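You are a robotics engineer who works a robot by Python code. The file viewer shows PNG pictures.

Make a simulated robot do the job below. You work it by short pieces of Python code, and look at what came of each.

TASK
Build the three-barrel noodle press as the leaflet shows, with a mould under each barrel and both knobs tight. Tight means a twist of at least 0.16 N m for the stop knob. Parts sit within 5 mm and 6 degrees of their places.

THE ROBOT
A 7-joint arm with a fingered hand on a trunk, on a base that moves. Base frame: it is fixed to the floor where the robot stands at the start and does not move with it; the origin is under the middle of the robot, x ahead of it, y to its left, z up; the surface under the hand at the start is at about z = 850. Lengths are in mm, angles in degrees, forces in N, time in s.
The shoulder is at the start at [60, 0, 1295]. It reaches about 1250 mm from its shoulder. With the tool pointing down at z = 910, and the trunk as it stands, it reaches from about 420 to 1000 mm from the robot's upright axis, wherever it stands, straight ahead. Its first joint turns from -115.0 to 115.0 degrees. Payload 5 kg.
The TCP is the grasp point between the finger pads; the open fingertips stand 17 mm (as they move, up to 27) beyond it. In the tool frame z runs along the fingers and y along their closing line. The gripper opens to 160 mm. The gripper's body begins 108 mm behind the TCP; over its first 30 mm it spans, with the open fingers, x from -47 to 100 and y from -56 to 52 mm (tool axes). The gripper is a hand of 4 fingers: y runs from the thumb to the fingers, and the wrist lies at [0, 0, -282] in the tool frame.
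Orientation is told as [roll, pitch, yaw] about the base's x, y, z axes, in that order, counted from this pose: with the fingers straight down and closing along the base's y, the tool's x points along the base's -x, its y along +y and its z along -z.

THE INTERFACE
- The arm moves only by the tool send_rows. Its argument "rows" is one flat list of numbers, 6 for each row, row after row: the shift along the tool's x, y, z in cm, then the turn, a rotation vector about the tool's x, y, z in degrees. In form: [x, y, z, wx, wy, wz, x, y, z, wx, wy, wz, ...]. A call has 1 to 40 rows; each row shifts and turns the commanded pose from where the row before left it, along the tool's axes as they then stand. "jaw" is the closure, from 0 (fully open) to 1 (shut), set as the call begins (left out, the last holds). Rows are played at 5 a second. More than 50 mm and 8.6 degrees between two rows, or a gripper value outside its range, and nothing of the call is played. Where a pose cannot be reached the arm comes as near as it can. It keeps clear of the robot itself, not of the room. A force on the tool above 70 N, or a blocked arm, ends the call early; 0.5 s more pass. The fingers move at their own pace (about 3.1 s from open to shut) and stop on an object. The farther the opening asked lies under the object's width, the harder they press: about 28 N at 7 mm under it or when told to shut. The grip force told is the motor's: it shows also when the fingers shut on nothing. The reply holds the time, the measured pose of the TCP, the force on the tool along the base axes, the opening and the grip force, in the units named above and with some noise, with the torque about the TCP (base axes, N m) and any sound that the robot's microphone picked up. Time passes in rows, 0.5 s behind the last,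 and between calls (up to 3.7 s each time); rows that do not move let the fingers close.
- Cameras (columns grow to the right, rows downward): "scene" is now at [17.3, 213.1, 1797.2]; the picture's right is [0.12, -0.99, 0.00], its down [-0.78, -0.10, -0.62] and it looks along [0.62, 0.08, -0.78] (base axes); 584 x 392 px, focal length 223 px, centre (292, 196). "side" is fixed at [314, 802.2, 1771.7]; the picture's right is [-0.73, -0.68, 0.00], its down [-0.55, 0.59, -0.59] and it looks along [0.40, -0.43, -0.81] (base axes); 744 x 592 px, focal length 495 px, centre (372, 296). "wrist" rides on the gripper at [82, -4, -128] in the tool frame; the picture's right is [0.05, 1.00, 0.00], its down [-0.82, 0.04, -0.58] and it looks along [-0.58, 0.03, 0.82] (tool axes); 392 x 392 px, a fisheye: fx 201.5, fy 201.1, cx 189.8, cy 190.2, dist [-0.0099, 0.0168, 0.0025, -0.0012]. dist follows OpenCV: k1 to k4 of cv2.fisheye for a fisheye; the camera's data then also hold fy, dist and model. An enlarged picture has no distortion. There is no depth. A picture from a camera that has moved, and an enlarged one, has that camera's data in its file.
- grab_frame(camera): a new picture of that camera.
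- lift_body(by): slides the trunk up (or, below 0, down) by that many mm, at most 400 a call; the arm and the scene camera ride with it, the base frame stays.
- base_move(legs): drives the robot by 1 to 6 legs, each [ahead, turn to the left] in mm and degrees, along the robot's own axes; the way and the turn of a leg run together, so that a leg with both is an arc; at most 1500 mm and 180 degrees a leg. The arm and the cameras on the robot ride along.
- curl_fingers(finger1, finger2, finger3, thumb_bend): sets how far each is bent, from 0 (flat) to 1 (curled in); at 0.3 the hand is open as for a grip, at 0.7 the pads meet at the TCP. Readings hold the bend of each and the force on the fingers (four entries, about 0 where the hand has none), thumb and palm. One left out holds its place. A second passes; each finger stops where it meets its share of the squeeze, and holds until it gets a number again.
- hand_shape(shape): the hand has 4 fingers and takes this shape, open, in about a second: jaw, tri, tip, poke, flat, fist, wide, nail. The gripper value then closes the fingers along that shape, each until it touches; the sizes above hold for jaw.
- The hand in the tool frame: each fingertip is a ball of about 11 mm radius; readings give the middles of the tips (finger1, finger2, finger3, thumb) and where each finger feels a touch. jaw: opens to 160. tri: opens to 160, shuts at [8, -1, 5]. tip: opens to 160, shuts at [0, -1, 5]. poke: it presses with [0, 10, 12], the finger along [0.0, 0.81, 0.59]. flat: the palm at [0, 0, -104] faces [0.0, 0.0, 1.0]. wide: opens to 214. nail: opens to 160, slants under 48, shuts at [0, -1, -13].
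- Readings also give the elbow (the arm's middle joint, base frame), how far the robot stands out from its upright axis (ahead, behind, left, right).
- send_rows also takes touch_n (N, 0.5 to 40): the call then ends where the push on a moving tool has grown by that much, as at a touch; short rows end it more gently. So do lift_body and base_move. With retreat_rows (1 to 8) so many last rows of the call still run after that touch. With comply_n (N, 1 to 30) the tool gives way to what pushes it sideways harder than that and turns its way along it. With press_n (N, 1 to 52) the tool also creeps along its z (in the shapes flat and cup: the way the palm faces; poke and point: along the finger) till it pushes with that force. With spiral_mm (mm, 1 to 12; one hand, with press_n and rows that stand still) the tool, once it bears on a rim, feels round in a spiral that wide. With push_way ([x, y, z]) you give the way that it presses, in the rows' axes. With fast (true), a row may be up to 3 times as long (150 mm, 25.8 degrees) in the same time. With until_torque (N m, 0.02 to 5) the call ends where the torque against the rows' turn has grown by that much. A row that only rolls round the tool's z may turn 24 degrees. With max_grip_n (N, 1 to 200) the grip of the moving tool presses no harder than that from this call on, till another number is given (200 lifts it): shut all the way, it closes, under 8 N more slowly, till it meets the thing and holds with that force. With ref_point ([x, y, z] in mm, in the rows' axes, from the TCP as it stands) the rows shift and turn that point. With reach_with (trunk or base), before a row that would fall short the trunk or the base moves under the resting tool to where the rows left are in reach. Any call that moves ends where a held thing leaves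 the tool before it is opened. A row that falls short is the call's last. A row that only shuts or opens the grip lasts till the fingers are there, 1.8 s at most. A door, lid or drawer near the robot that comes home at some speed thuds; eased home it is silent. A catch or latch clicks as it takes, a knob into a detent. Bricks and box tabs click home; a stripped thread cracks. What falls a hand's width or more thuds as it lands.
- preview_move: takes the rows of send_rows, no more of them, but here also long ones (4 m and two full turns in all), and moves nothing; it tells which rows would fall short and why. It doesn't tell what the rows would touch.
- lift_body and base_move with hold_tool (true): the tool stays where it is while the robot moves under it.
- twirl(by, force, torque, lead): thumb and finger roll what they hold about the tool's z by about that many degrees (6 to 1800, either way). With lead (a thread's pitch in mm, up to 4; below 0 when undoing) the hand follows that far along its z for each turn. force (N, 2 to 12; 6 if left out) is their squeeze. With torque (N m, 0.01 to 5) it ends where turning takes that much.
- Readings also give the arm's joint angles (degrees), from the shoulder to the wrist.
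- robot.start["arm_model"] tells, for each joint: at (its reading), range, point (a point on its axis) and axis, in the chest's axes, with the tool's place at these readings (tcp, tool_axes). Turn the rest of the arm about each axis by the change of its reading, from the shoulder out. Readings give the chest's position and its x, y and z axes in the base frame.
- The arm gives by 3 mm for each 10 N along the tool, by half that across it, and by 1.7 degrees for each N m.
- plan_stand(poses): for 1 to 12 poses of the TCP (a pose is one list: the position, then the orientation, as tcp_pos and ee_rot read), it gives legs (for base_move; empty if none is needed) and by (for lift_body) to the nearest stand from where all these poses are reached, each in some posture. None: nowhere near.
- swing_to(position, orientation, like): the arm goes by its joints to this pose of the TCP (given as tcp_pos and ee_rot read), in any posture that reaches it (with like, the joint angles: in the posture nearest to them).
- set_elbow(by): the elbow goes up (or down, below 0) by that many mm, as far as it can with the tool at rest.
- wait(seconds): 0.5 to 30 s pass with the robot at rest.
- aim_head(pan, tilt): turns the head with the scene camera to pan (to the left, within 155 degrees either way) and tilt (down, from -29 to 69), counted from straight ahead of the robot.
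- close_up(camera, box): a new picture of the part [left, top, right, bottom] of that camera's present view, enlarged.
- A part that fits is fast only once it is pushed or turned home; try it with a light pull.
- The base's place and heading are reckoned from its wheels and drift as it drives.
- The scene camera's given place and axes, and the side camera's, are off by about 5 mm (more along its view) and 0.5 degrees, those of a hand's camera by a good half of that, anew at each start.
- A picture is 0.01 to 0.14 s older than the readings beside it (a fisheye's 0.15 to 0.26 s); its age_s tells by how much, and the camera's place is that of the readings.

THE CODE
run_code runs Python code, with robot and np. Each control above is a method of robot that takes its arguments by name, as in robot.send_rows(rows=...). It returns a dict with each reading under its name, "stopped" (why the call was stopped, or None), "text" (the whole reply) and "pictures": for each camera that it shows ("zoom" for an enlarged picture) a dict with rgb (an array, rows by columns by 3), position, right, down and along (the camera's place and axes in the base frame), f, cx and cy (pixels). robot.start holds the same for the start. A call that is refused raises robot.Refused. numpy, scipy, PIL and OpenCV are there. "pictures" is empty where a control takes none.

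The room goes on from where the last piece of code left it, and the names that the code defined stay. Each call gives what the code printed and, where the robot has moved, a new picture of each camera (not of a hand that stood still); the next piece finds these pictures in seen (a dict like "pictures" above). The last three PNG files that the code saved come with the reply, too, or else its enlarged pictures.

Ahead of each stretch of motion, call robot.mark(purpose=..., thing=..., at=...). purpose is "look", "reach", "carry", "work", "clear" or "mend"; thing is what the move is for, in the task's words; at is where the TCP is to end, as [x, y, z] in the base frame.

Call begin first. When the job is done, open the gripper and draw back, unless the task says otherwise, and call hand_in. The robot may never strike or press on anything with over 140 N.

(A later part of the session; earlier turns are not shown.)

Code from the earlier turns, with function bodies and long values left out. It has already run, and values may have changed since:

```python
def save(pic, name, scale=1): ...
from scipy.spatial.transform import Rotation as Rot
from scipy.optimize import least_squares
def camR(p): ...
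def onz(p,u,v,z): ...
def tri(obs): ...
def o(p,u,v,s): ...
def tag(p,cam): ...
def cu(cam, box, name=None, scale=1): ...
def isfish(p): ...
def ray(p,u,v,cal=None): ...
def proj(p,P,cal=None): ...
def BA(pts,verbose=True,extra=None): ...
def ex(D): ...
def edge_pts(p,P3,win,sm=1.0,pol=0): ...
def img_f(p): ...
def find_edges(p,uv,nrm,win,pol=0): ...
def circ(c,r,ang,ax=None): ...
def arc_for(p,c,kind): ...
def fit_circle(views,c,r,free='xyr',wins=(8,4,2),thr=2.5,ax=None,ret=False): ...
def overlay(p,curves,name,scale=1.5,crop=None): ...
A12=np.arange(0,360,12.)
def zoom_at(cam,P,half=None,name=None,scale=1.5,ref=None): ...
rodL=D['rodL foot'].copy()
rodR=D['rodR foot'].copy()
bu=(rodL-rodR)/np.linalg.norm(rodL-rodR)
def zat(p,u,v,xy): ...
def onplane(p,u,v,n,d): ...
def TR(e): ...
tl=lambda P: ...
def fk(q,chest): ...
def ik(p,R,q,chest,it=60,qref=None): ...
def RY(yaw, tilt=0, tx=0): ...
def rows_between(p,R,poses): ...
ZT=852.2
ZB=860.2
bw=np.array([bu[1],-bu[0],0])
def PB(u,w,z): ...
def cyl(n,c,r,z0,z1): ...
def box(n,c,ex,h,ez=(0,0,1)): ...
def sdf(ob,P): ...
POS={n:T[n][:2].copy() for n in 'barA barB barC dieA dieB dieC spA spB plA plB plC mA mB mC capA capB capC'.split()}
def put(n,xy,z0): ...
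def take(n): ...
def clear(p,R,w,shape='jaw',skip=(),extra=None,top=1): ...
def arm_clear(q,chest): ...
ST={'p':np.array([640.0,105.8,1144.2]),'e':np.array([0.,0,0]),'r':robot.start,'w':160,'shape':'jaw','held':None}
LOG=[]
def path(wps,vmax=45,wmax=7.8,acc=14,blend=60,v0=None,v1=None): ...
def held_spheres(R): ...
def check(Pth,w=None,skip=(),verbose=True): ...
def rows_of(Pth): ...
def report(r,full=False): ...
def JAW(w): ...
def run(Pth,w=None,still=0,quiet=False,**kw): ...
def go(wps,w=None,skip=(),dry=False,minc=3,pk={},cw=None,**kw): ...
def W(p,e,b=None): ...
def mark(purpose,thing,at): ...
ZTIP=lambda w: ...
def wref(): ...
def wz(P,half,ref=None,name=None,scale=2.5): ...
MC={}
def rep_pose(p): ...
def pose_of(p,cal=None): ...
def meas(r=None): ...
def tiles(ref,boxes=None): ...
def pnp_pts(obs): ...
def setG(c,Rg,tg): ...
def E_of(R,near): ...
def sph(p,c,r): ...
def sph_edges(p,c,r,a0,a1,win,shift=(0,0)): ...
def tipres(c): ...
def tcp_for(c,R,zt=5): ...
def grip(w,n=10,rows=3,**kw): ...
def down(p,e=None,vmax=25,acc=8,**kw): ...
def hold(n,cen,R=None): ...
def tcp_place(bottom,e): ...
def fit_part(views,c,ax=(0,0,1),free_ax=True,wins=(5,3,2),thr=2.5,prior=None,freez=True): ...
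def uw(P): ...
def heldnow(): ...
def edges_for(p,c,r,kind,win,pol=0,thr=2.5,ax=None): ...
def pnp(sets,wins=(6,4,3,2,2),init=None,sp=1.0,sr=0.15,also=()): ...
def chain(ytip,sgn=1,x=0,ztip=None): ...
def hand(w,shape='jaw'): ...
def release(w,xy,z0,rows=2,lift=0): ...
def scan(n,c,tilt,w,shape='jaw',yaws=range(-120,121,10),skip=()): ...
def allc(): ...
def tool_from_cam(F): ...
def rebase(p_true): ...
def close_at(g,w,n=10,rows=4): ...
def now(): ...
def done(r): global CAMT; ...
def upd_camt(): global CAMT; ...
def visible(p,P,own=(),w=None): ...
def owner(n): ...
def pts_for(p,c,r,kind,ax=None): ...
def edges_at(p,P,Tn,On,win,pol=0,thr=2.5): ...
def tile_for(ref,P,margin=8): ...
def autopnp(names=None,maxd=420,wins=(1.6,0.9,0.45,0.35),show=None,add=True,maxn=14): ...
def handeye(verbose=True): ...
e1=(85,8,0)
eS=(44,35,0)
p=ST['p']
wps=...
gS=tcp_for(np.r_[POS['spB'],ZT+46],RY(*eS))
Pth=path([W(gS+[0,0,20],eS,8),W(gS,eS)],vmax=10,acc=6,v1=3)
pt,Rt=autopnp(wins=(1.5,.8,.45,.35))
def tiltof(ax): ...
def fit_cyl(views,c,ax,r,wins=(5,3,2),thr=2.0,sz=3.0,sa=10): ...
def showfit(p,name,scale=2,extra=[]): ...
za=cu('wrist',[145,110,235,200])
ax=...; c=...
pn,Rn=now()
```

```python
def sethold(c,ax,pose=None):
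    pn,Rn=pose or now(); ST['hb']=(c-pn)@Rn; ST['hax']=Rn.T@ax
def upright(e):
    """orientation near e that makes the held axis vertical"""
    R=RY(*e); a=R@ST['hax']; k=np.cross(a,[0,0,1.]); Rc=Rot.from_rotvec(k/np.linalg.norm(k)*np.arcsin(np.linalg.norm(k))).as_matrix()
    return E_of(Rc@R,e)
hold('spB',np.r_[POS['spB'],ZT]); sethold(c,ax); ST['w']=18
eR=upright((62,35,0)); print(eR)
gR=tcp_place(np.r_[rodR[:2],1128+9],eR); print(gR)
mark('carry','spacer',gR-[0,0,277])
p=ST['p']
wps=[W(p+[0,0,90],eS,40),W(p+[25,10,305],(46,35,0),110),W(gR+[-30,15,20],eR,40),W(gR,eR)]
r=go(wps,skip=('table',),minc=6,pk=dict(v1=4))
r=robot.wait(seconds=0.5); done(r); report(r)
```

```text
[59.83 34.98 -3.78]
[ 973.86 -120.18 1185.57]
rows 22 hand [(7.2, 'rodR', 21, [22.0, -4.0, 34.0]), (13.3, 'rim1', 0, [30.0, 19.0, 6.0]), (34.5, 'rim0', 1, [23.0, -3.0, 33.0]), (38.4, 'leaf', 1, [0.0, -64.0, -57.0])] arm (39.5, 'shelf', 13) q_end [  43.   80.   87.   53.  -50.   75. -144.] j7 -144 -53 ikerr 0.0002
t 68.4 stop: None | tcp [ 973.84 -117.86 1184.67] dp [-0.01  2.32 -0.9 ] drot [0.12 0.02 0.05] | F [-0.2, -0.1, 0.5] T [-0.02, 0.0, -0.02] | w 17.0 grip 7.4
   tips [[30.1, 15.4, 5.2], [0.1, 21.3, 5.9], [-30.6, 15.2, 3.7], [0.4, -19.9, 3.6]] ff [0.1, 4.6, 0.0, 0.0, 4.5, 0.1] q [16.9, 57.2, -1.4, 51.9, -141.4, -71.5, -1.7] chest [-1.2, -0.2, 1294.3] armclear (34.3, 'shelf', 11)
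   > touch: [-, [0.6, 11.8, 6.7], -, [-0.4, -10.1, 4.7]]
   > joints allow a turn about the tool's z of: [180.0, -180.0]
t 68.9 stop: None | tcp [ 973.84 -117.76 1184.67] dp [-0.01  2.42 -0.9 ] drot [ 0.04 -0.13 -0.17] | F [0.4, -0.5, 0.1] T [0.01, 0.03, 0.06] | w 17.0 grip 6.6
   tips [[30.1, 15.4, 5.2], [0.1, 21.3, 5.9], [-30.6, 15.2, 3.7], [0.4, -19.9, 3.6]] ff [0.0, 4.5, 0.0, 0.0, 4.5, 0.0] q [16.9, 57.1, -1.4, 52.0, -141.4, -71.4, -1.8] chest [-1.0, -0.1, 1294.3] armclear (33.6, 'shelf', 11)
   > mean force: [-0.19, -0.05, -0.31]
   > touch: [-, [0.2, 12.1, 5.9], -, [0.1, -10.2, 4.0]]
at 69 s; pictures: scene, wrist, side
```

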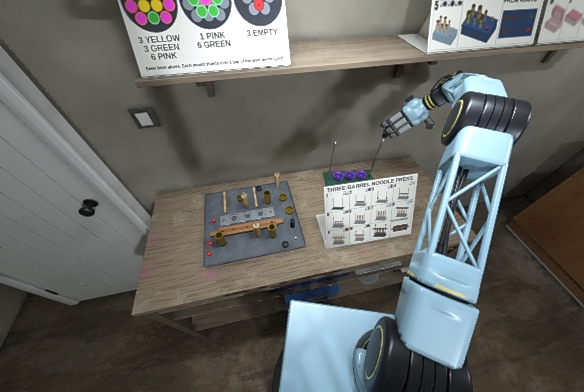

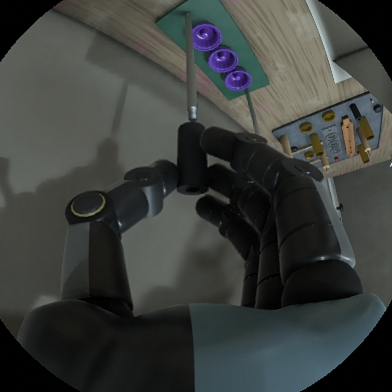

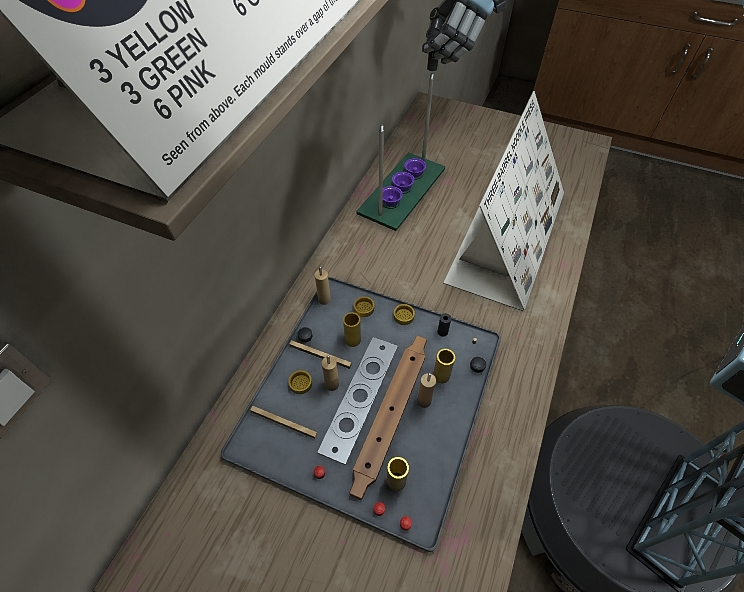

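```python
ST['e']=np.array(ST['e'],float)
b,a=heldnow(); top=np.r_[rodR[:2],1128.]
za=cu('wrist',[145,95,245,205]); zb=cu('wrist',[160,10,240,130])
zs=zoom_at('side',top+[0,0,10],half=31); zc=zoom_at('scene',top+[0,0,10],half=24)
# rod in the wrist view
cr,ar=fit_cyl([(zb,'s',-200,-15,5),(za,'s',-30,-14,5),(za,'s',-11,-3,4)],top,[0,0,1],5,wins=(10,5,2),sz=.01,sa=0.12)
showfit(zb,'c.png',2); rp=list(ST['fitpts'])
c,ax=fit_cyl([(za,'c',55,12,[(-60,60),(130,230)]),(za,'c',55,5.5,'all'),(za,'s',2,35,12,(1,)),(za,'s',2,8,12,(-1,)),(za,'s',28,36,12,(-1,)),(za,'c',0,12,[(-60,60)])],b,a,12,wins=(8,4,2))
ST['fitpts']+=rp; showfit(za,'a.png',2.5,[circ(top,3,A12),circ(top-[0,0,12],5,A12)])
overlay(zs,[circ(c,12,A12,ax),circ(c+ax*55,12,A12,ax),circ(top,3,A12),circ(top-[0,0,12],5,A12)],'b.png',1.5)
overlay(zc,[circ(c,12,A12,ax),circ(c+ax*55,12,A12,ax),circ(top,3,A12),circ(top-[0,0,12],5,A12)],'c.png',2)
```

```text
cyl [ 987.72  -81.71 1128.  ] uw [ -86.75   21.08 1128.  ] tilt(u,w) [-0.01  0.02] med 0.95 45 89 [56, 19, 14] sd [1.46 3.56 0.01 0.09 0.11]
cyl [ 974.08 -115.03 1136.67] uw [-116.67    1.05 1136.67] tilt(u,w) [-1.02  0.53] med 0.08 257 257 [64, 90, 30, 2, 30, 41] sd [0.07 0.11 0.07 0.09 0.12]
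at 69 s; pictures: a.png, b.png, c.png
```

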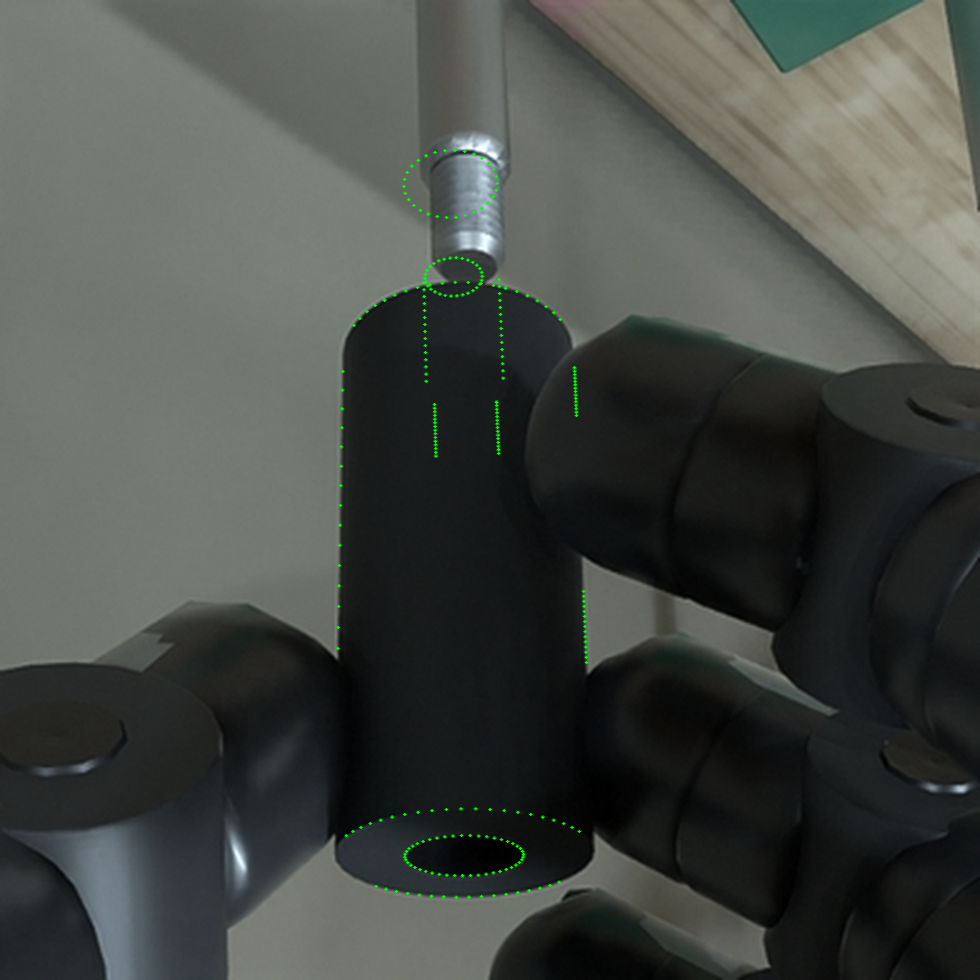

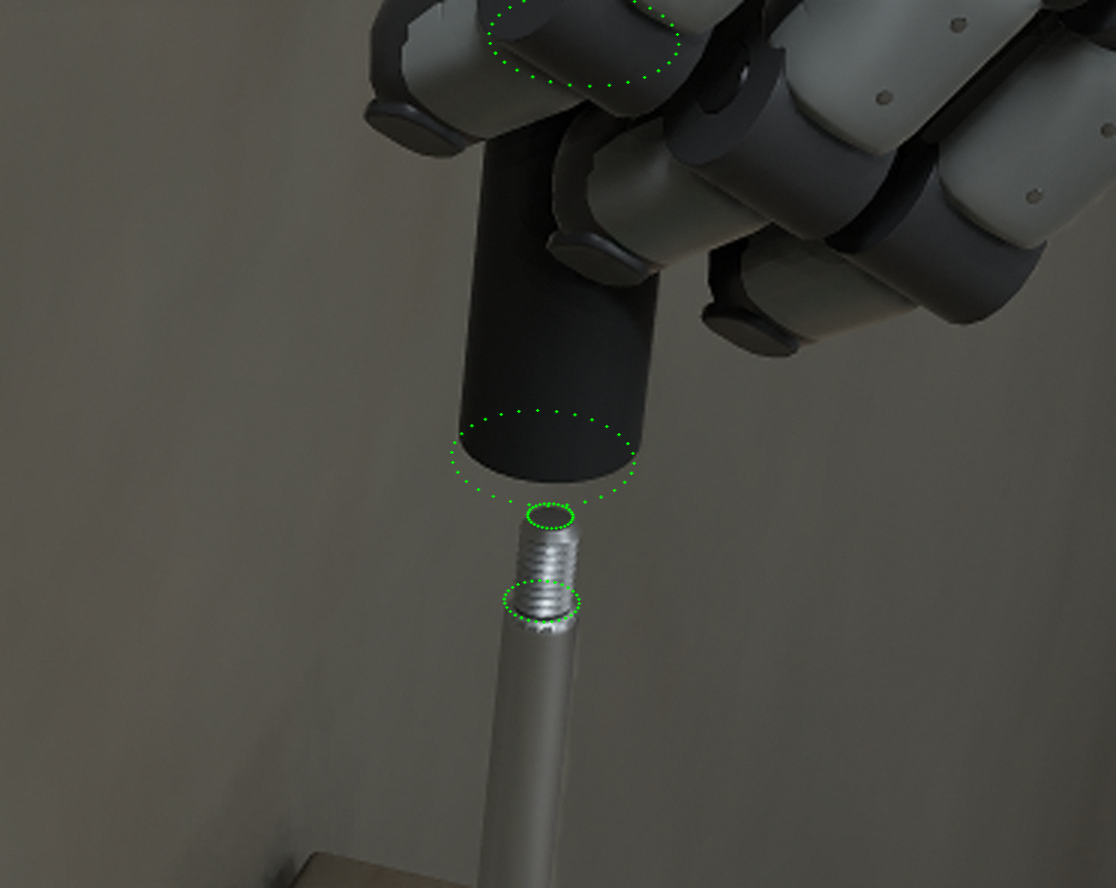

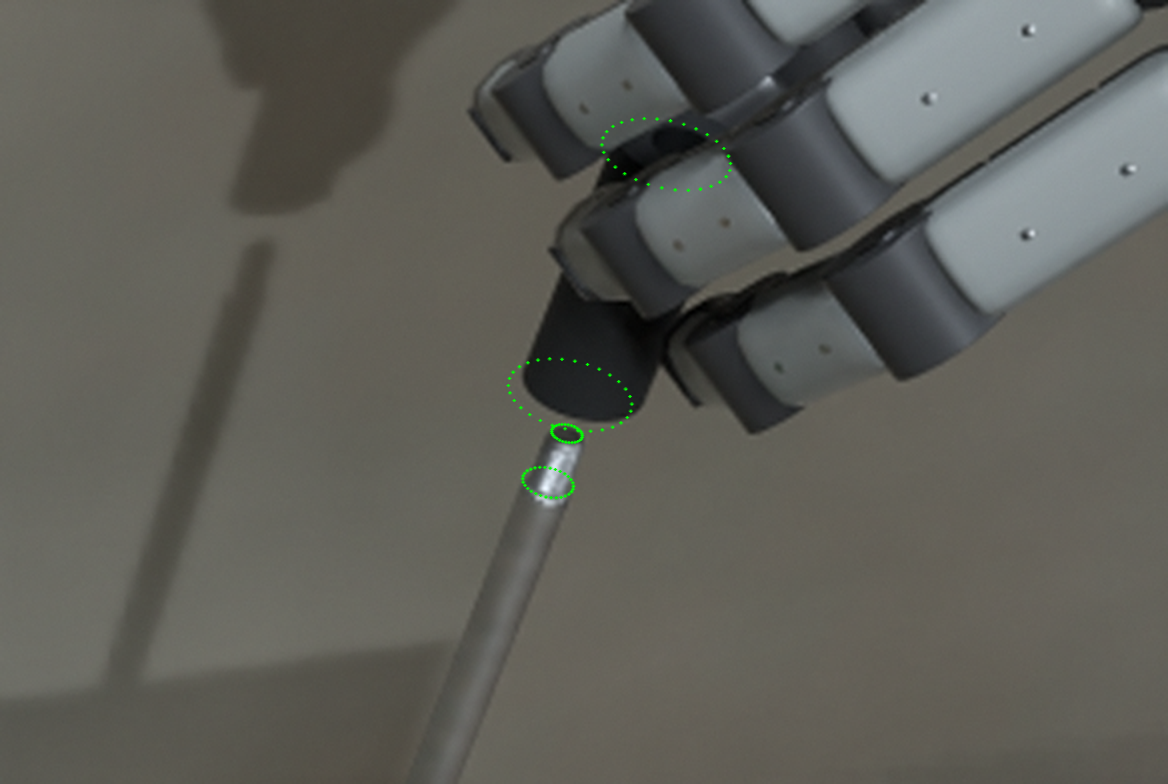

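```python
cw_,axw=c.copy(),ax.copy()
X_,e_=tri([o(zs,550,435,1.5),o(zc,580,387,2)]); print(X_,e_)
c,ax=fit_cyl([(zs,'c',0,12,[(-75,75)]),(zs,'s',2,25,12),(zc,'c',0,12,[(-75,75)]),(zc,'s',2,14,12)],X_,axw,12,wins=(5,3,2),sa=.3)
print('offset from stud',c-top)
showfit(zs,'a.png',1.5); showfit(zc,'b.png',1.5)
# wrist-relative: shift the wrist pose so that the stud fits
t1=zat(za,467/2.5,268/2.5,cw_); 
o_,d_=ray(za,467/2.5,268/2.5); S_=o_+d_*((c-top)@d_*-1+(cw_-o_)@d_); print('wrist-relative',cw_-S_)
print(meas()[0],now()[0],now()[0]+c-cw_)
```

```text
[ 974.21 -116.42 1138.88] [0.3, 0.3]
cyl [ 974.92 -117.28 1138.48] uw [-119.04    1.43 1138.48] tilt(u,w) [-1.08  0.39] med 0.15 213 221 [51, 59, 51, 60] sd [0.08 0.08 0.07 0.22 0.24]
offset from stud [ 1.5  -0.19 10.48]
wrist-relative [ 1.43  0.22 10.9 ]
[ 973.84 -117.76 1184.67] [ 974.18 -120.07 1185.47] [ 975.02 -122.31 1187.27]
at 69 s; pictures: a.png, b.png
```

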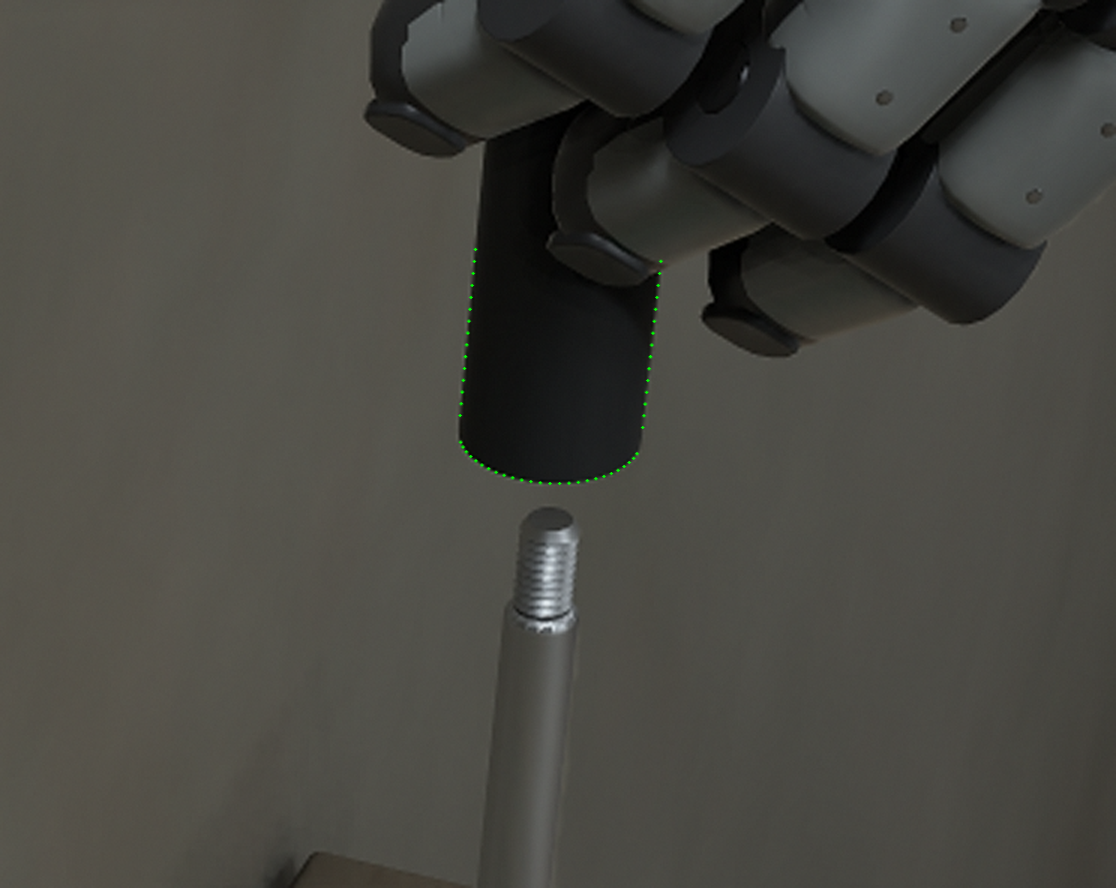

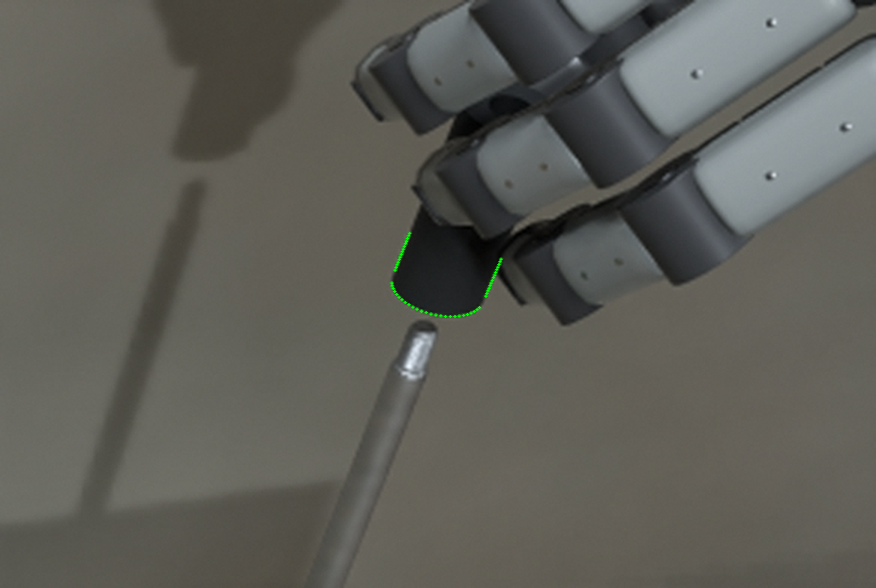

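```python
def cmdpose(): return ST['p'].copy(),RY(*ST['e'])
sethold(c,ax,cmdpose()); e=upright(ST['e']); g=tcp_place(top,e); print(e,g-ST['p'])
mark('carry','spacer',g-[0,0,268])
Pth=path([W(g+[0,0,6],e,2),W(g+[0,0,-32],e)],vmax=4.5,acc=2.5,v0=2,v1=3)
r=run(Pth,touch_n=3.0)
```

```text
[60.53 34.43 -2.55] [ -1.99   0.99 -10.45]
t 71.5 stop: None | tcp [ 973.45 -118.32 1144.07] dp [1.59 0.87 0.95] drot [0.13 0.13 0.12] | F [-1.1, 0.3, 0.3] T [0.01, 0.05, 0.0] | w 17.0 grip 7.7
   tips [[30.1, 15.4, 5.2], [0.1, 21.3, 5.9], [-30.6, 15.2, 3.7], [0.4, -19.9, 3.6]] ff [0.0, 5.1, 0.0, 0.0, 4.1, 0.0] q [16.5, 58.3, -1.8, 54.7, -140.6, -67.5, -4.7] chest [-1.0, -0.0, 1294.3] armclear (72.6, 'shelf', 11)
   > touch: [-, [-0.4, 12.1, 6.2], -, [-0.3, -10.5, 3.4]]
   > joints allow a turn about the tool's z of: [180.0, -170.0]
at 72 s; pictures: scene, wrist, side
```

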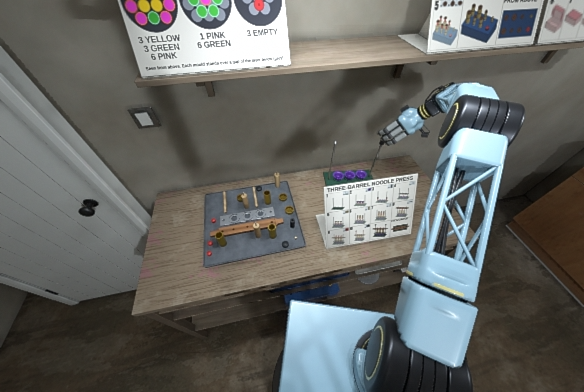

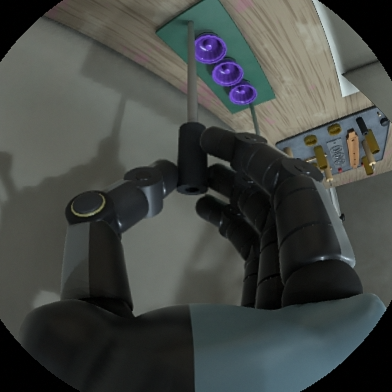

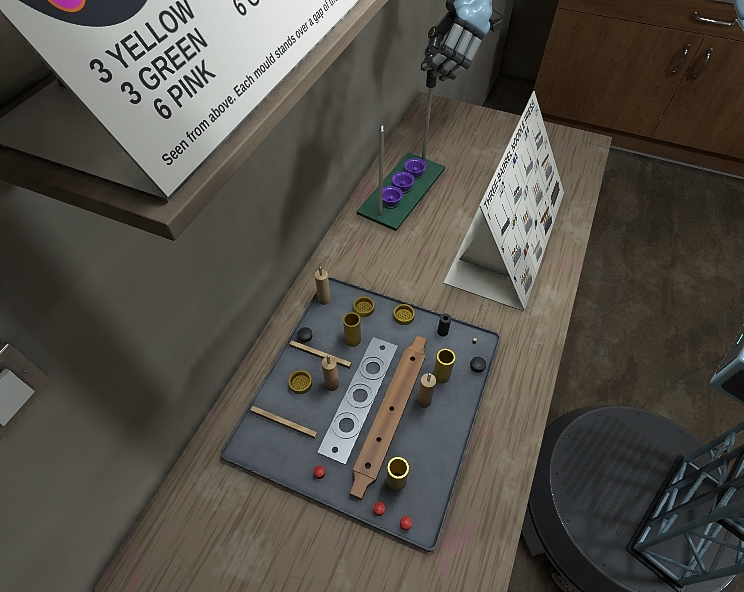

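```python
gb=g-[0,0,268]-[0.7,0,0]
Pth=path([W(gb+[0,0,10],ST['e'])],vmax=16,acc=5,v1=5); c_,a_=check(Pth,18,skip=('rodR',))
print(clear(gb,RY(*ST['e']),30,top=4,skip=('rodR',)))
print(robot.preview_move(rows=rows_of(Pth))['text'])
if a_>10: 
    r=run(Pth,comply_n=2.0)
    print(gb, now()[0], E_of(now()[1],ST['e']))
```

```text
rows 17 hand [(6.5, 'base', 16, [22.0, -4.0, 34.0]), (9.1, 'mB', 15, [20.0, -1.0, 35.0]), (92.3, 'shelf', 0, [0.0, 0.0, -282.0]), (101.7, 'leafback', 7, [88.0, -4.0, -140.0])] arm (61.9, 'leaf', 9) q_end [  18.   74.    0.   53. -138.  -56.  -14.] j7 -14 -5 ikerr 0.0001
[(5.7, 'mB', [6.0, 24.0, 18.0]), (11.3, 'base', [36.0, 24.0, 18.0]), (19.3, 'table', [36.0, 24.0, 18.0]), (48.8, 'mC', [-36.0, 24.0, 18.0])]
every row is in reach
fingertips at the last pose, as now bent (base frame): [[951.0, -130.0, 900.0], [958.0, -105.0, 916.0], [974.0, -87.0, 934.0], [994.0, -125.0, 916.0]]
t 75.3 stop: None | tcp [ 972.43 -117.91  918.17] dp [1.   0.87 0.95] drot [0.13 0.13 0.12] | F [0.2, 0.3, -0.5] T [0.01, 0.0, 0.0] | w 15.7 grip 6.4
   tips [[30.1, 15.4, 5.2], [-0.5, 22.0, 7.0], [-30.6, 15.2, 3.7], [-0.1, -19.6, 4.4]] ff [0.1, 4.5, 0.1, 0.0, 4.7, 0.0] q [16.1, 73.9, -2.7, 52.5, -134.7, -57.6, -15.0] chest [-1.0, -0.1, 1294.3] armclear (66.2, 'leaf', 9)
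   > touch: [-, [-0.1, 13.2, 6.6], -, [0.2, -9.5, 3.3]]
   > joints allow a turn about the tool's z of: [190.0, -170.0]
[ 971.16 -119.18  907.12] [ 972.28 -117.6   918.75] [60.57 34.66 -2.7 ]
at 75 s; pictures: scene, wrist, side
```

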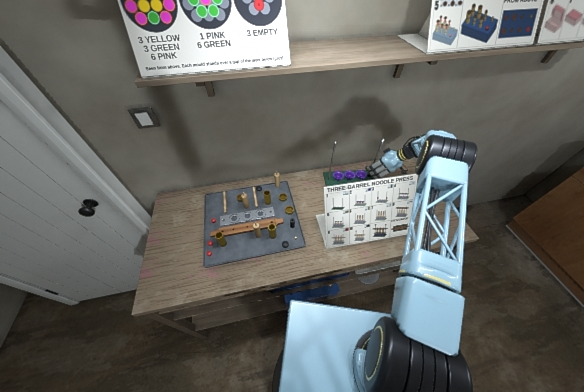

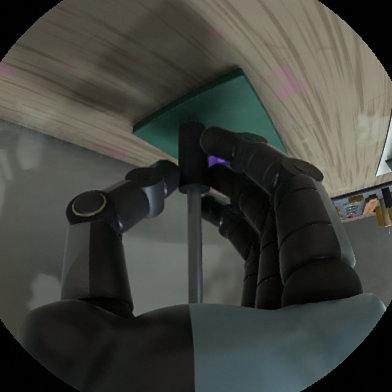

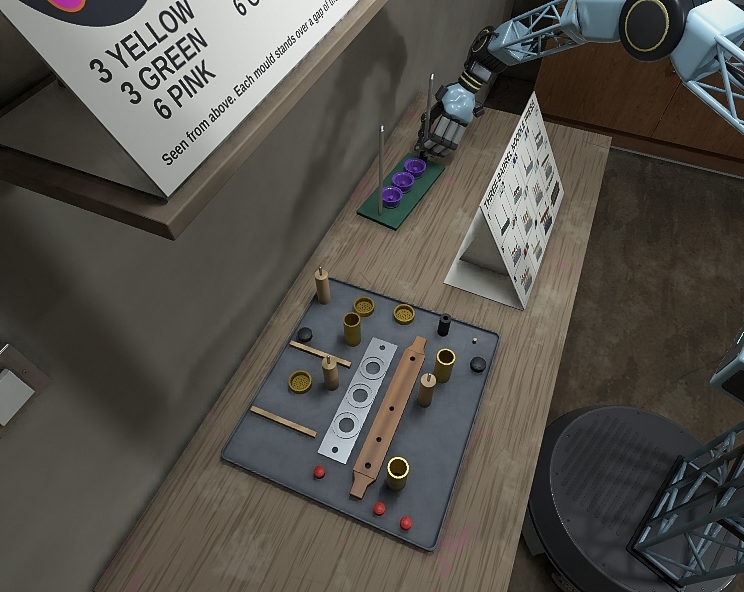

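```python
r=run(path([W(ST['p']-[0,0,13],ST['e'])],vmax=3,acc=3),touch_n=2.0)
mark('clear','spacer',ST['p']+[-30,-50,60])
release(34,rodR,ZB,rows=2)
def simq(Pth,q=None,sub=4,lam=1e-4,wrot=1.0):
    q=np.array(ST['r']['joint angles'] if q is None else q,float); ch=[0,0,ST['r']['chest position'][2]]
    A=np.r_[[np.r_[ST['p'],ST['e']]],Pth]; Q=[]
    for i in range(len(A)-1):
        for t in (np.arange(sub)+1)/sub:
            a=A[i]*(1-t)+A[i+1]*t; q,e=ik(a[:3],RY(*a[3:]),q,ch)
        Q.append(q)
    return np.array(Q)
eS2=(-92,35,0); gS2=tcp_for(np.r_[POS['spA'],ZT+46],RY(*eS2))
p=ST['p']; back=-RY(*ST['e'])[:,2]
wps=[W(p+back*70,ST['e'],35),W(PB(-140,-75,1060),(50,33,0),70),W(PB(-20,-150,1195),(35,33,0),110),W([610,215,1195],(-10,35,0),130),W(gS2+[0,0,150],(-85,35,0),70),W(gS2+[0,0,25],eS2)]
Pth=path(wps,v1=4); check(Pth,36,skip=('spB','mB'))
print(simq(Pth).round(0))
```

```text
t 76.9 stop: stopped in row 5: the force on the tool changed by as much as was asked; the commanded pose now lies on the row's line, as far along as the tool got | tcp [ 971.71 -118.3   909.17] dp [1.   0.87 0.95] drot [0.18 0.01 0.07] | F [-0.5, 0.0, 1.5] T [0.02, 0.01, 0.0] | w 15.7 grip 7.0
   tips [[30.1, 15.4, 5.2], [-0.5, 22.0, 7.0], [-30.6, 15.2, 3.7], [0.3, -19.5, 2.7]] ff [0.0, 4.7, 0.0, 0.0, 4.9, 0.0] q [16.0, 74.7, -2.9, 52.1, -134.3, -57.4, -15.2] chest [-1.1, -0.1, 1294.3] armclear (59.0, 'leaf', 9)
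   > touch: [-, [0.3, 14.0, 7.1], -, [-0.5, -7.8, 3.9]]
   > joints allow a turn about the tool's z of: [190.0, -170.0]
   > stopped in row 5: the force on the tool changed by as much as was asked; the commanded pose now lies on the row's line, as far along as the tool got
rows 30 hand [(11.6, 'spA', 29, [0.0, 28.0, 6.0]), (11.9, 'rodR', 0, [0.0, -31.0, 4.0]), (22.5, 'leaf', 5, [88.0, -4.0, -140.0]), (82.2, 'leafback', 25, [-36.0, 27.0, 18.0])] arm (61.2, 'leaf', 9) q_end [ -86.  110.  -94.   95. -105.  -92.  172.] j7 -16 172 ikerr 0.0037
[[  16.   73.   -3.   54. -134.  -57.  -16.]
 [  17.   71.   -3.   55. -135.  -58.  -16.]
 [  18.   67.   -3.   60. -134.  -58.  -16.]
 [  18.   60.   -4.   69. -133.  -53.  -16.]
 [  17.   53.   -4.   78. -131.  -49.  -14.]
 [  16.   47.   -5.   86. -129.  -45.  -12.]
 [  14.   42.   -5.   92. -128.  -41.  -10.]
 [  12.   36.   -5.   98. -127.  -38.   -7.]
 [   9.   31.   -6.  104. -125.  -34.   -2.]
 [   5.   26.   -6.  111. -124.  -28.    3.]
 [   0.   22.   -6.  116. -122.  -22.    9.]
 [  -5.   18.   -7.  122. -121.  -15.   16.]
 [ -15.   16.  -11.  126. -123.   -8.   28.]
 [ -36.   15.  -27.  129. -129.   -5.   46.]
 [ -65.   20.  -52.  131. -132.   -6.   63.]
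 [ -83.   29.  -67.  131. -130.  -10.   77.]
 [ -92.   40.  -75.  129. -128.  -17.   89.]
 [ -96.   49.  -79.  127. -127.  -25.  100.]
 [ -97.   57.  -81.  124. -127.  -32.  111.]
 [ -97.   64.  -82.  121. -128.  -38.  121.]
 [ -96.   69.  -83.  118. -129.  -45.  131.]
 [ -95.   73.  -83.  115. -130.  -51.  140.]
 [ -94.   76.  -83.  111. -130.  -57.  148.]
 [ -92.   79.  -83.  107. -131.  -63.  157.]
 [ -90.   82.  -82.  104. -131.  -68.  165.]
 [ -88.   85.  -81.  100. -129.  -72.  172.]
 [ -87.   95.  -86.   98. -119.  -80.  172.]
 [ -87.  103.  -90.   96. -111.  -86.  172.]
 [ -86.  109.  -93.   96. -106.  -91.  172.]
 [ -86.  111.  -95.   95. -104.  -92.  172.]]
at 78 s; pictures: scene, wrist, side
```

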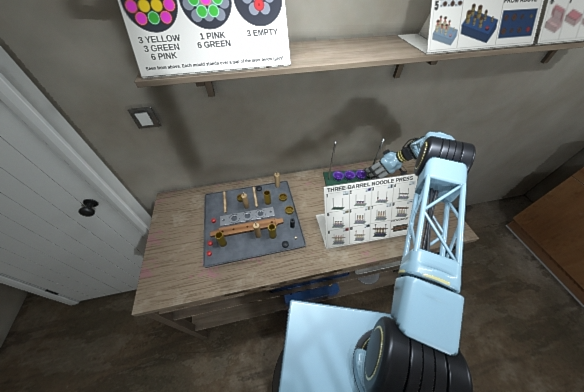

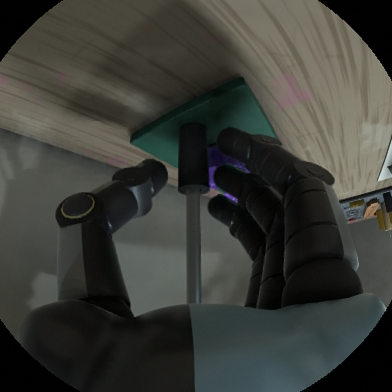

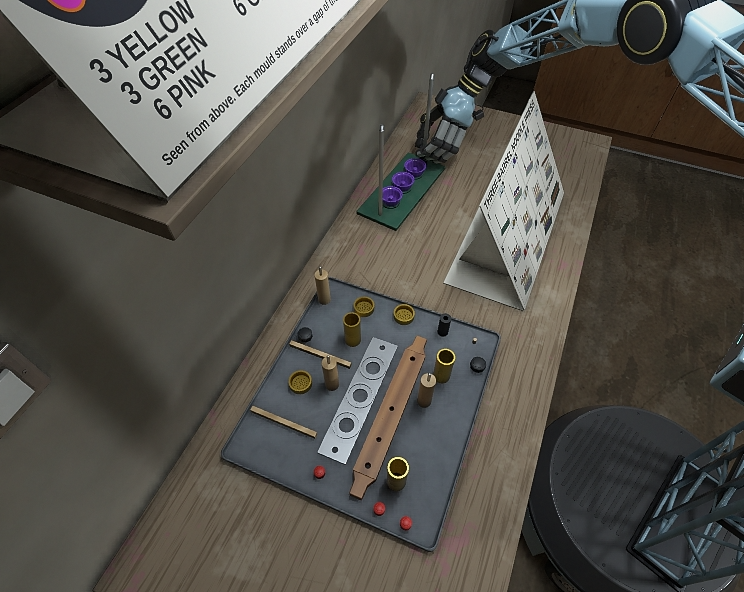

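```python
eS2=(27,35,0); gS2=tcp_for(np.r_[POS['spA'],ZT+46],RY(*eS2))
print(clear(gS2,RY(*eS2),38,skip=('spA',),top=3),clear(gS2,RY(*eS2),14,skip=('spA',),top=3))
wps=[W(p+back*70,ST['e'],35),W(PB(-135,-75,1080),(62,34,0),70),W(PB(-40,-150,1200),(64,35,0),110),W([545,300,1200],(58,35,0),110),W(gS2+[-25,25,130],(30,35,0),60),W(gS2+[0,0,50],eS2,25),W(gS2+[0,0,22],eS2)]
Pth=path(wps,v1=4); c_,a_=check(Pth,36,skip=('spB','mB'))
print(simq(Pth).round(0)[::3]); print(robot.preview_move(rows=rows_of(Pth))['text'])
```

```text
[(13.4, 'table', [36.0, 28.0, 18.0]), (17.9, 'barB', [0.0, 57.0, -46.0]), (21.8, 'rim0', [6.0, -31.0, 16.0])] [(13.4, 'table', [36.0, 16.0, 18.0]), (21.5, 'barB', [0.0, 53.0, -46.0]), (26.5, 'rim0', [0.0, -20.0, 4.0])]
rows 27 hand [(9.8, 'spA', 26, [0.0, 28.0, 6.0]), (11.9, 'rodR', 0, [0.0, -31.0, 4.0]), (36.5, 'barB', 24, [30.0, 47.0, -16.0]), (49.1, 'leaf', 13, [36.0, 27.0, 18.0])] arm (61.2, 'leaf', 9) q_end [-41.  46. -14. 134. -10. -35. -72.] j7 -73 -14 ikerr 0.0001
[[  16.   73.   -3.   54. -134.  -57.  -16.]
 [  18.   62.   -3.   65. -135.  -58.  -18.]
 [  18.   47.   -3.   81. -135.  -56.  -20.]
 [  14.   33.   -2.   97. -133.  -53.  -20.]
 [   9.   23.    1.  113. -128.  -43.  -18.]
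 [   2.   16.    7.  126. -121.  -32.  -16.]
 [  -5.   13.   15.  134. -104.  -17.  -17.]
 [ -40.   27.  -11.  138.  -20.  -21.  -73.]
 [ -42.   43.  -14.  135.  -10.  -33.  -72.]]
every row is in reach
fingertips at the last pose, as now bent (base frame): [[558.0, 295.0, 906.0], [580.0, 307.0, 922.0], [601.0, 318.0, 940.0], [605.0, 255.0, 925.0]]
at 78 s; pictures: scene, wrist, side
```

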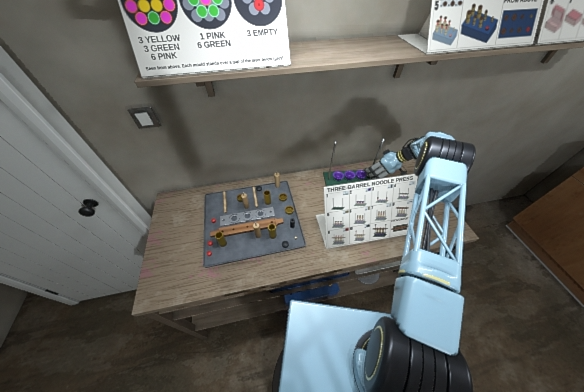

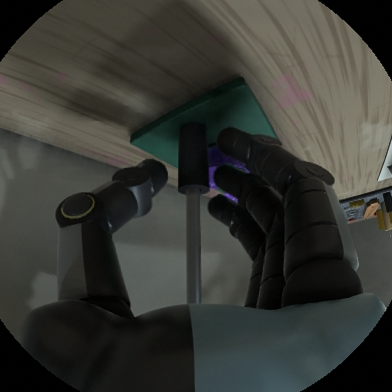

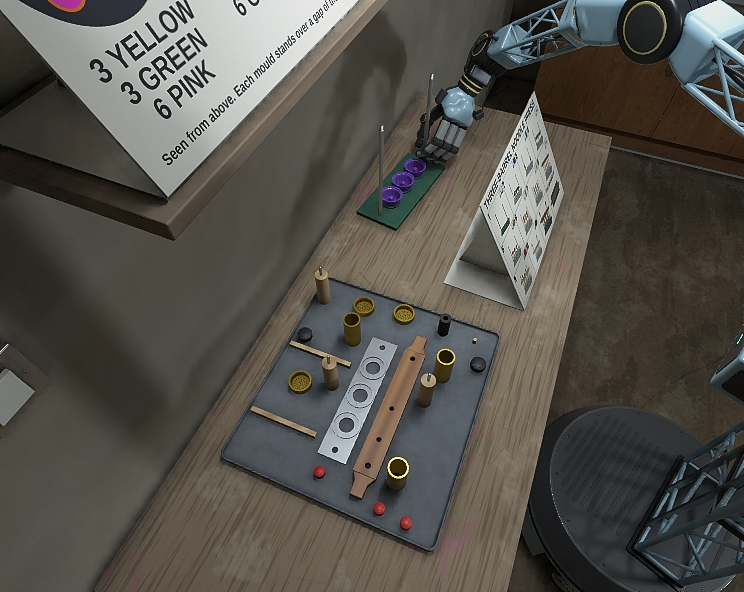

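```python
PATHS=[]
_run=run
def run(Pth,*a,**k):
    PATHS.append((ST['p'].copy(),ST['e'].copy(),np.array(Pth),np.array(ST['r']['joint angles']),ST['r']['chest position'][2],len(LOG))); return _run(Pth,*a,**k)
eS2=(27,35,-3); gS2=tcp_for(np.r_[POS['spA'],ZT+46],RY(*eS2))
wps[-3:]=[W(gS2+[-25,25,130],(30,35,-3),60),W(gS2+[0,0,50],eS2,25),W(gS2+[0,0,22],eS2)]
mark('reach','spacer',gS2)
r=go(wps,w=38,skip=('spB','mB'),minc=6,pk=dict(v1=4),still=2)
for k in list(MC):
    if k.startswith('spB'): MC.pop(k)
pt,Rt=autopnp(wins=(2.5,1.5,.8,.45,.35)); print(meas()[0],now()[0],ST['p'])
```

```text
rows 27 hand [(10.3, 'spA', 26, [0.0, -32.0, 4.0]), (12.9, 'rodR', 0, [0.0, -32.0, 4.0]), (37.7, 'barB', 24, [30.0, 38.0, -5.0]), (49.1, 'leaf', 13, [36.0, 28.0, 18.0])] arm (61.2, 'leaf', 9) q_end [-37.  46. -11. 134. -14. -35. -72.] j7 -72 -14 ikerr 0.0001
t 85.1 stop: None | tcp [584.26 281.67 925.23] dp [-2.48  0.2   0.91] drot [ 0.04 -0.21  0.01] | F [0.0, 0.2, -0.1] T [0.01, 0.0, -0.01] | w 37.9 grip 0.0
   tips [[29.8, 29.0, 6.1], [0.5, 29.4, 7.0], [-29.6, 29.9, 7.9], [0.8, -32.0, 4.2]] ff [0.0, 0.0, 0.0, 0.0, 0.0, 0.1] q [-32.2, 45.3, -6.2, 134.0, -10.7, -35.1, -78.3] chest [-0.4, -0.4, 1295.0] armclear (132.2, 'leaf', 11)
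   > mean force: [0.17, -0.12, -0.22]
   > joints allow a turn about the tool's z of: [320.0, -180.0]
autopnp ['spA', 'barB', 'plB', 'dieB', 'barA', 'dieA', 'plA'] 
  adj [-2.2  -0.55 -1.94  0.15 -0.09  0.08] med 0.19 523 559 tool [585.65 280.09 924.54] vs cam [-0.57 -3.19 -0.26] vs cmd [-1.09 -1.38  0.23] e [27.   35.07 -2.99]
[584.26 281.67 925.23] [586.22 283.28 924.8 ] [586.74 281.47 924.31]
at 85 s; pictures: scene, wrist, side, 244_zoom.png, 245_zoom.png, 246_zoom.png
```

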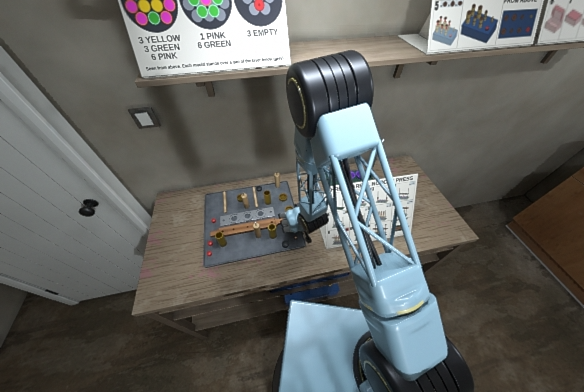

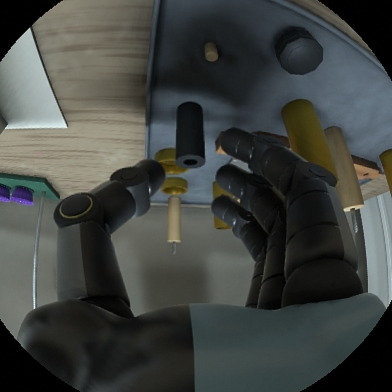

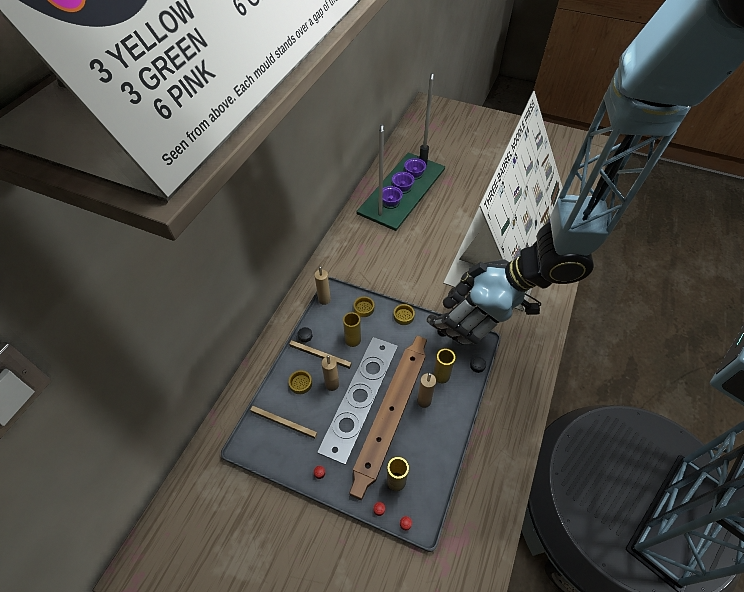

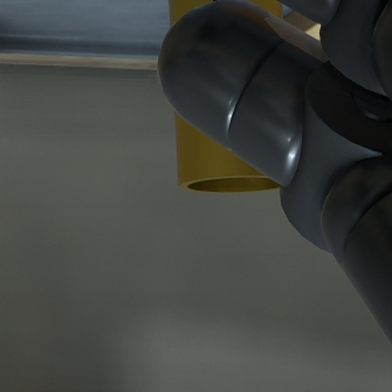

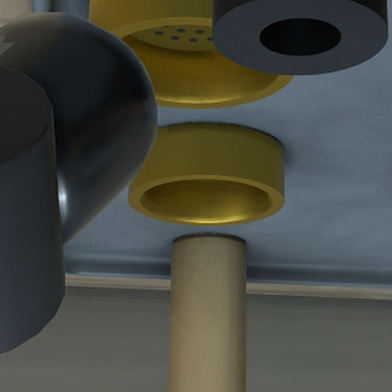

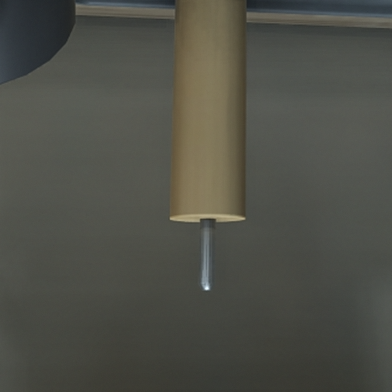

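```python
def blend_in(pt,k=0.7): ST['p']=ST['p']+k*(pt-ST['p'])
blend_in(pt)
run(path([W(gS2+[0,0,14],eS2,5),W(gS2,eS2)],vmax=9,acc=5,v1=3),quiet=True)
r=grip(12,7,rows=4)
za=cu('wrist',[145,110,235,200])
SPV=lambda za:[(za,'c',55,12,[(-60,60),(130,230)]),(za,'c',55,5.5,'all'),(za,'s',2,35,12,(1,)),(za,'s',2,8,12,(-1,)),(za,'s',28,36,12,(-1,)),(za,'c',0,12,[(-60,60)])]
pn,Rn=now()
c,ax=fit_cyl(SPV(za),pn+Rn@np.array([26,-.8,41.5]),[0,0,1],12,wins=(10,5,2)); showfit(za,'a.png',2)
hold('spA',c); sethold(c,ax); ST['w']=18; print(ST['hb'],ST['hax'])
for n in ('spA','spB'): cyl('peg'+n,POS[n],4.5,ZT,ZT+14)
eL=upright((-32,35,-3)); topL=np.r_[rodL[:2],1128.]; gL=tcp_place(topL+[0,0,10],eL); print(eL,gL)
p=ST['p']
best=[]
for ym in range(0,41,4):
    wps=[W(p+[0,0,90],eS2,40),W(p+[25,10,300],(ym,35,-3),110),W(gL+[-25,8,18],eL,40),W(gL,eL)]
    Pth=path(wps,v1=4); Q=simq(Pth); print(ym,Q[-1].round(0),np.abs(np.diff(Q,axis=0)).max().round(0), [Q[i,[2,4,5]].round(0).tolist() for i in range(6,13,1)])
```

```text
t 87.8 stop: None | tcp [587.72 284.18 903.52] dp [0.98 2.71 1.21] drot [ 0.04 -0.21 -0.09] | F [0.3, 0.0, 1.5] T [-0.02, 0.0, 0.01] | w 17.8 grip 7.2
   tips [[29.6, 14.8, 4.8], [-0.8, 19.6, 7.6], [-29.9, 15.3, 4.7], [0.0, -21.4, 3.4]] ff [0.0, 4.3, 0.0, 0.0, 4.1, 0.1] q [-32.3, 48.3, -6.3, 132.7, -10.3, -36.8, -78.3] chest [-0.3, -0.5, 1295.0] armclear (120.0, 'leaf', 11)
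   > mean force: [-0.04, -0.27, 0.21]
   > touch: [-, [1.8, 11.3, 4.6], -, [2.1, -10.8, 2.4]]
   > joints allow a turn about the tool's z of: [310.0, -180.0]
cyl [584.71 281.6  855.9 ] uw [ 349.81 -301.14  855.9 ] tilt(u,w) [4.65 6.02] med 0.42 149 217 [18, 69, 29, 30, 30, 41] sd [0.1  0.09 0.08 0.2  0.17]
[30.41 -3.06 36.47] [-0.67  0.09 -0.74]
[-34.44  42.1   -6.9 ] [ 923.64  115.23 1185.52]
0 [-50.  50. -54.  93.  30.  19. -63.] 14.0 [[-31.0, 15.0, -4.0], [-45.0, 19.0, 2.0], [-52.0, 21.0, 6.0], [-53.0, 22.0, 8.0], [-52.0, 24.0, 9.0], [-52.0, 25.0, 11.0], [-53.0, 26.0, 12.0]]
4 [-50.  50. -52.  93.  28.  18. -61.] 14.0 [[-26.0, 11.0, -5.0], [-40.0, 15.0, 1.0], [-47.0, 17.0, 5.0], [-49.0, 18.0, 7.0], [-49.0, 20.0, 8.0], [-49.0, 22.0, 9.0], [-51.0, 23.0, 11.0]]
8 [-49.  49. -51.  93.  24.  18. -58.] 12.0 [[-21.0, 6.0, -6.0], [-34.0, 11.0, -0.0], [-41.0, 13.0, 4.0], [-44.0, 14.0, 5.0], [-45.0, 16.0, 7.0], [-46.0, 18.0, 8.0], [-48.0, 20.0, 10.0]]
12 [-48.  48. -50.  93.  21.  18. -55.] 10.0 [[-16.0, 1.0, -6.0], [-27.0, 5.0, -1.0], [-35.0, 8.0, 3.0], [-39.0, 9.0, 4.0], [-41.0, 11.0, 5.0], [-43.0, 13.0, 7.0], [-46.0, 15.0, 9.0]]
16 [-47.  48. -48.  93.  16.  17. -52.] 8.0 [[-12.0, -4.0, -7.0], [-19.0, -0.0, -2.0], [-28.0, 2.0, 2.0], [-33.0, 4.0, 3.0], [-37.0, 6.0, 4.0], [-40.0, 8.0, 6.0], [-43.0, 11.0, 8.0]]
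20 [-46.  47. -46.  93.  12.  17. -48.] 8.0 [[-7.0, -9.0, -7.0], [-11.0, -7.0, -2.0], [-19.0, -4.0, 1.0], [-27.0, -2.0, 3.0], [-32.0, 1.0, 4.0], [-36.0, 3.0, 5.0], [-40.0, 5.0, 8.0]]
24 [-45.  46. -44.  93.   6.  17. -43.] 9.0 [[-2.0, -15.0, -7.0], [-3.0, -13.0, -2.0], [-11.0, -10.0, 1.0], [-20.0, -8.0, 2.0], [-27.0, -6.0, 3.0], [-33.0, -3.0, 5.0], [-37.0, -1.0, 7.0]]
28 [-44.  45. -42.  93.  -0.  17. -38.] 11.0 [[4.0, -21.0, -6.0], [6.0, -20.0, -1.0], [-3.0, -17.0, 1.0], [-14.0, -15.0, 2.0], [-22.0, -12.0, 3.0], [-29.0, -10.0, 4.0], [-35.0, -7.0, 7.0]]
32 [-42.  44. -39.  93.  -7.  17. -32.] 13.0 [[12.0, -28.0, -5.0], [15.0, -27.0, -0.0], [5.0, -25.0, 1.0], [-8.0, -22.0, 2.0], [-18.0, -20.0, 2.0], [-26.0, -17.0, 4.0], [-32.0, -14.0, 6.0]]
36 [-40.  43. -36.  93. -14.  17. -26.] 14.0 [[16.0, -33.0, -6.0], [26.0, -35.0, -0.0], [20.0, -33.0, 2.0], [6.0, -31.0, 2.0], [-7.0, -29.0, 2.0], [-17.0, -27.0, 3.0], [-24.0, -24.0, 4.0]]
40 [-38.  42. -32.  93. -22.  18. -20.] 16.0 [[25.0, -41.0, -4.0], [36.0, -42.0, 2.0], [29.0, -40.0, 3.0], [13.0, -39.0, 2.0], [-1.0, -37.0, 2.0], [-13.0, -34.0, 2.0], [-21.0, -32.0, 4.0]]
at 88 s; pictures: scene, wrist, side, a.png
```

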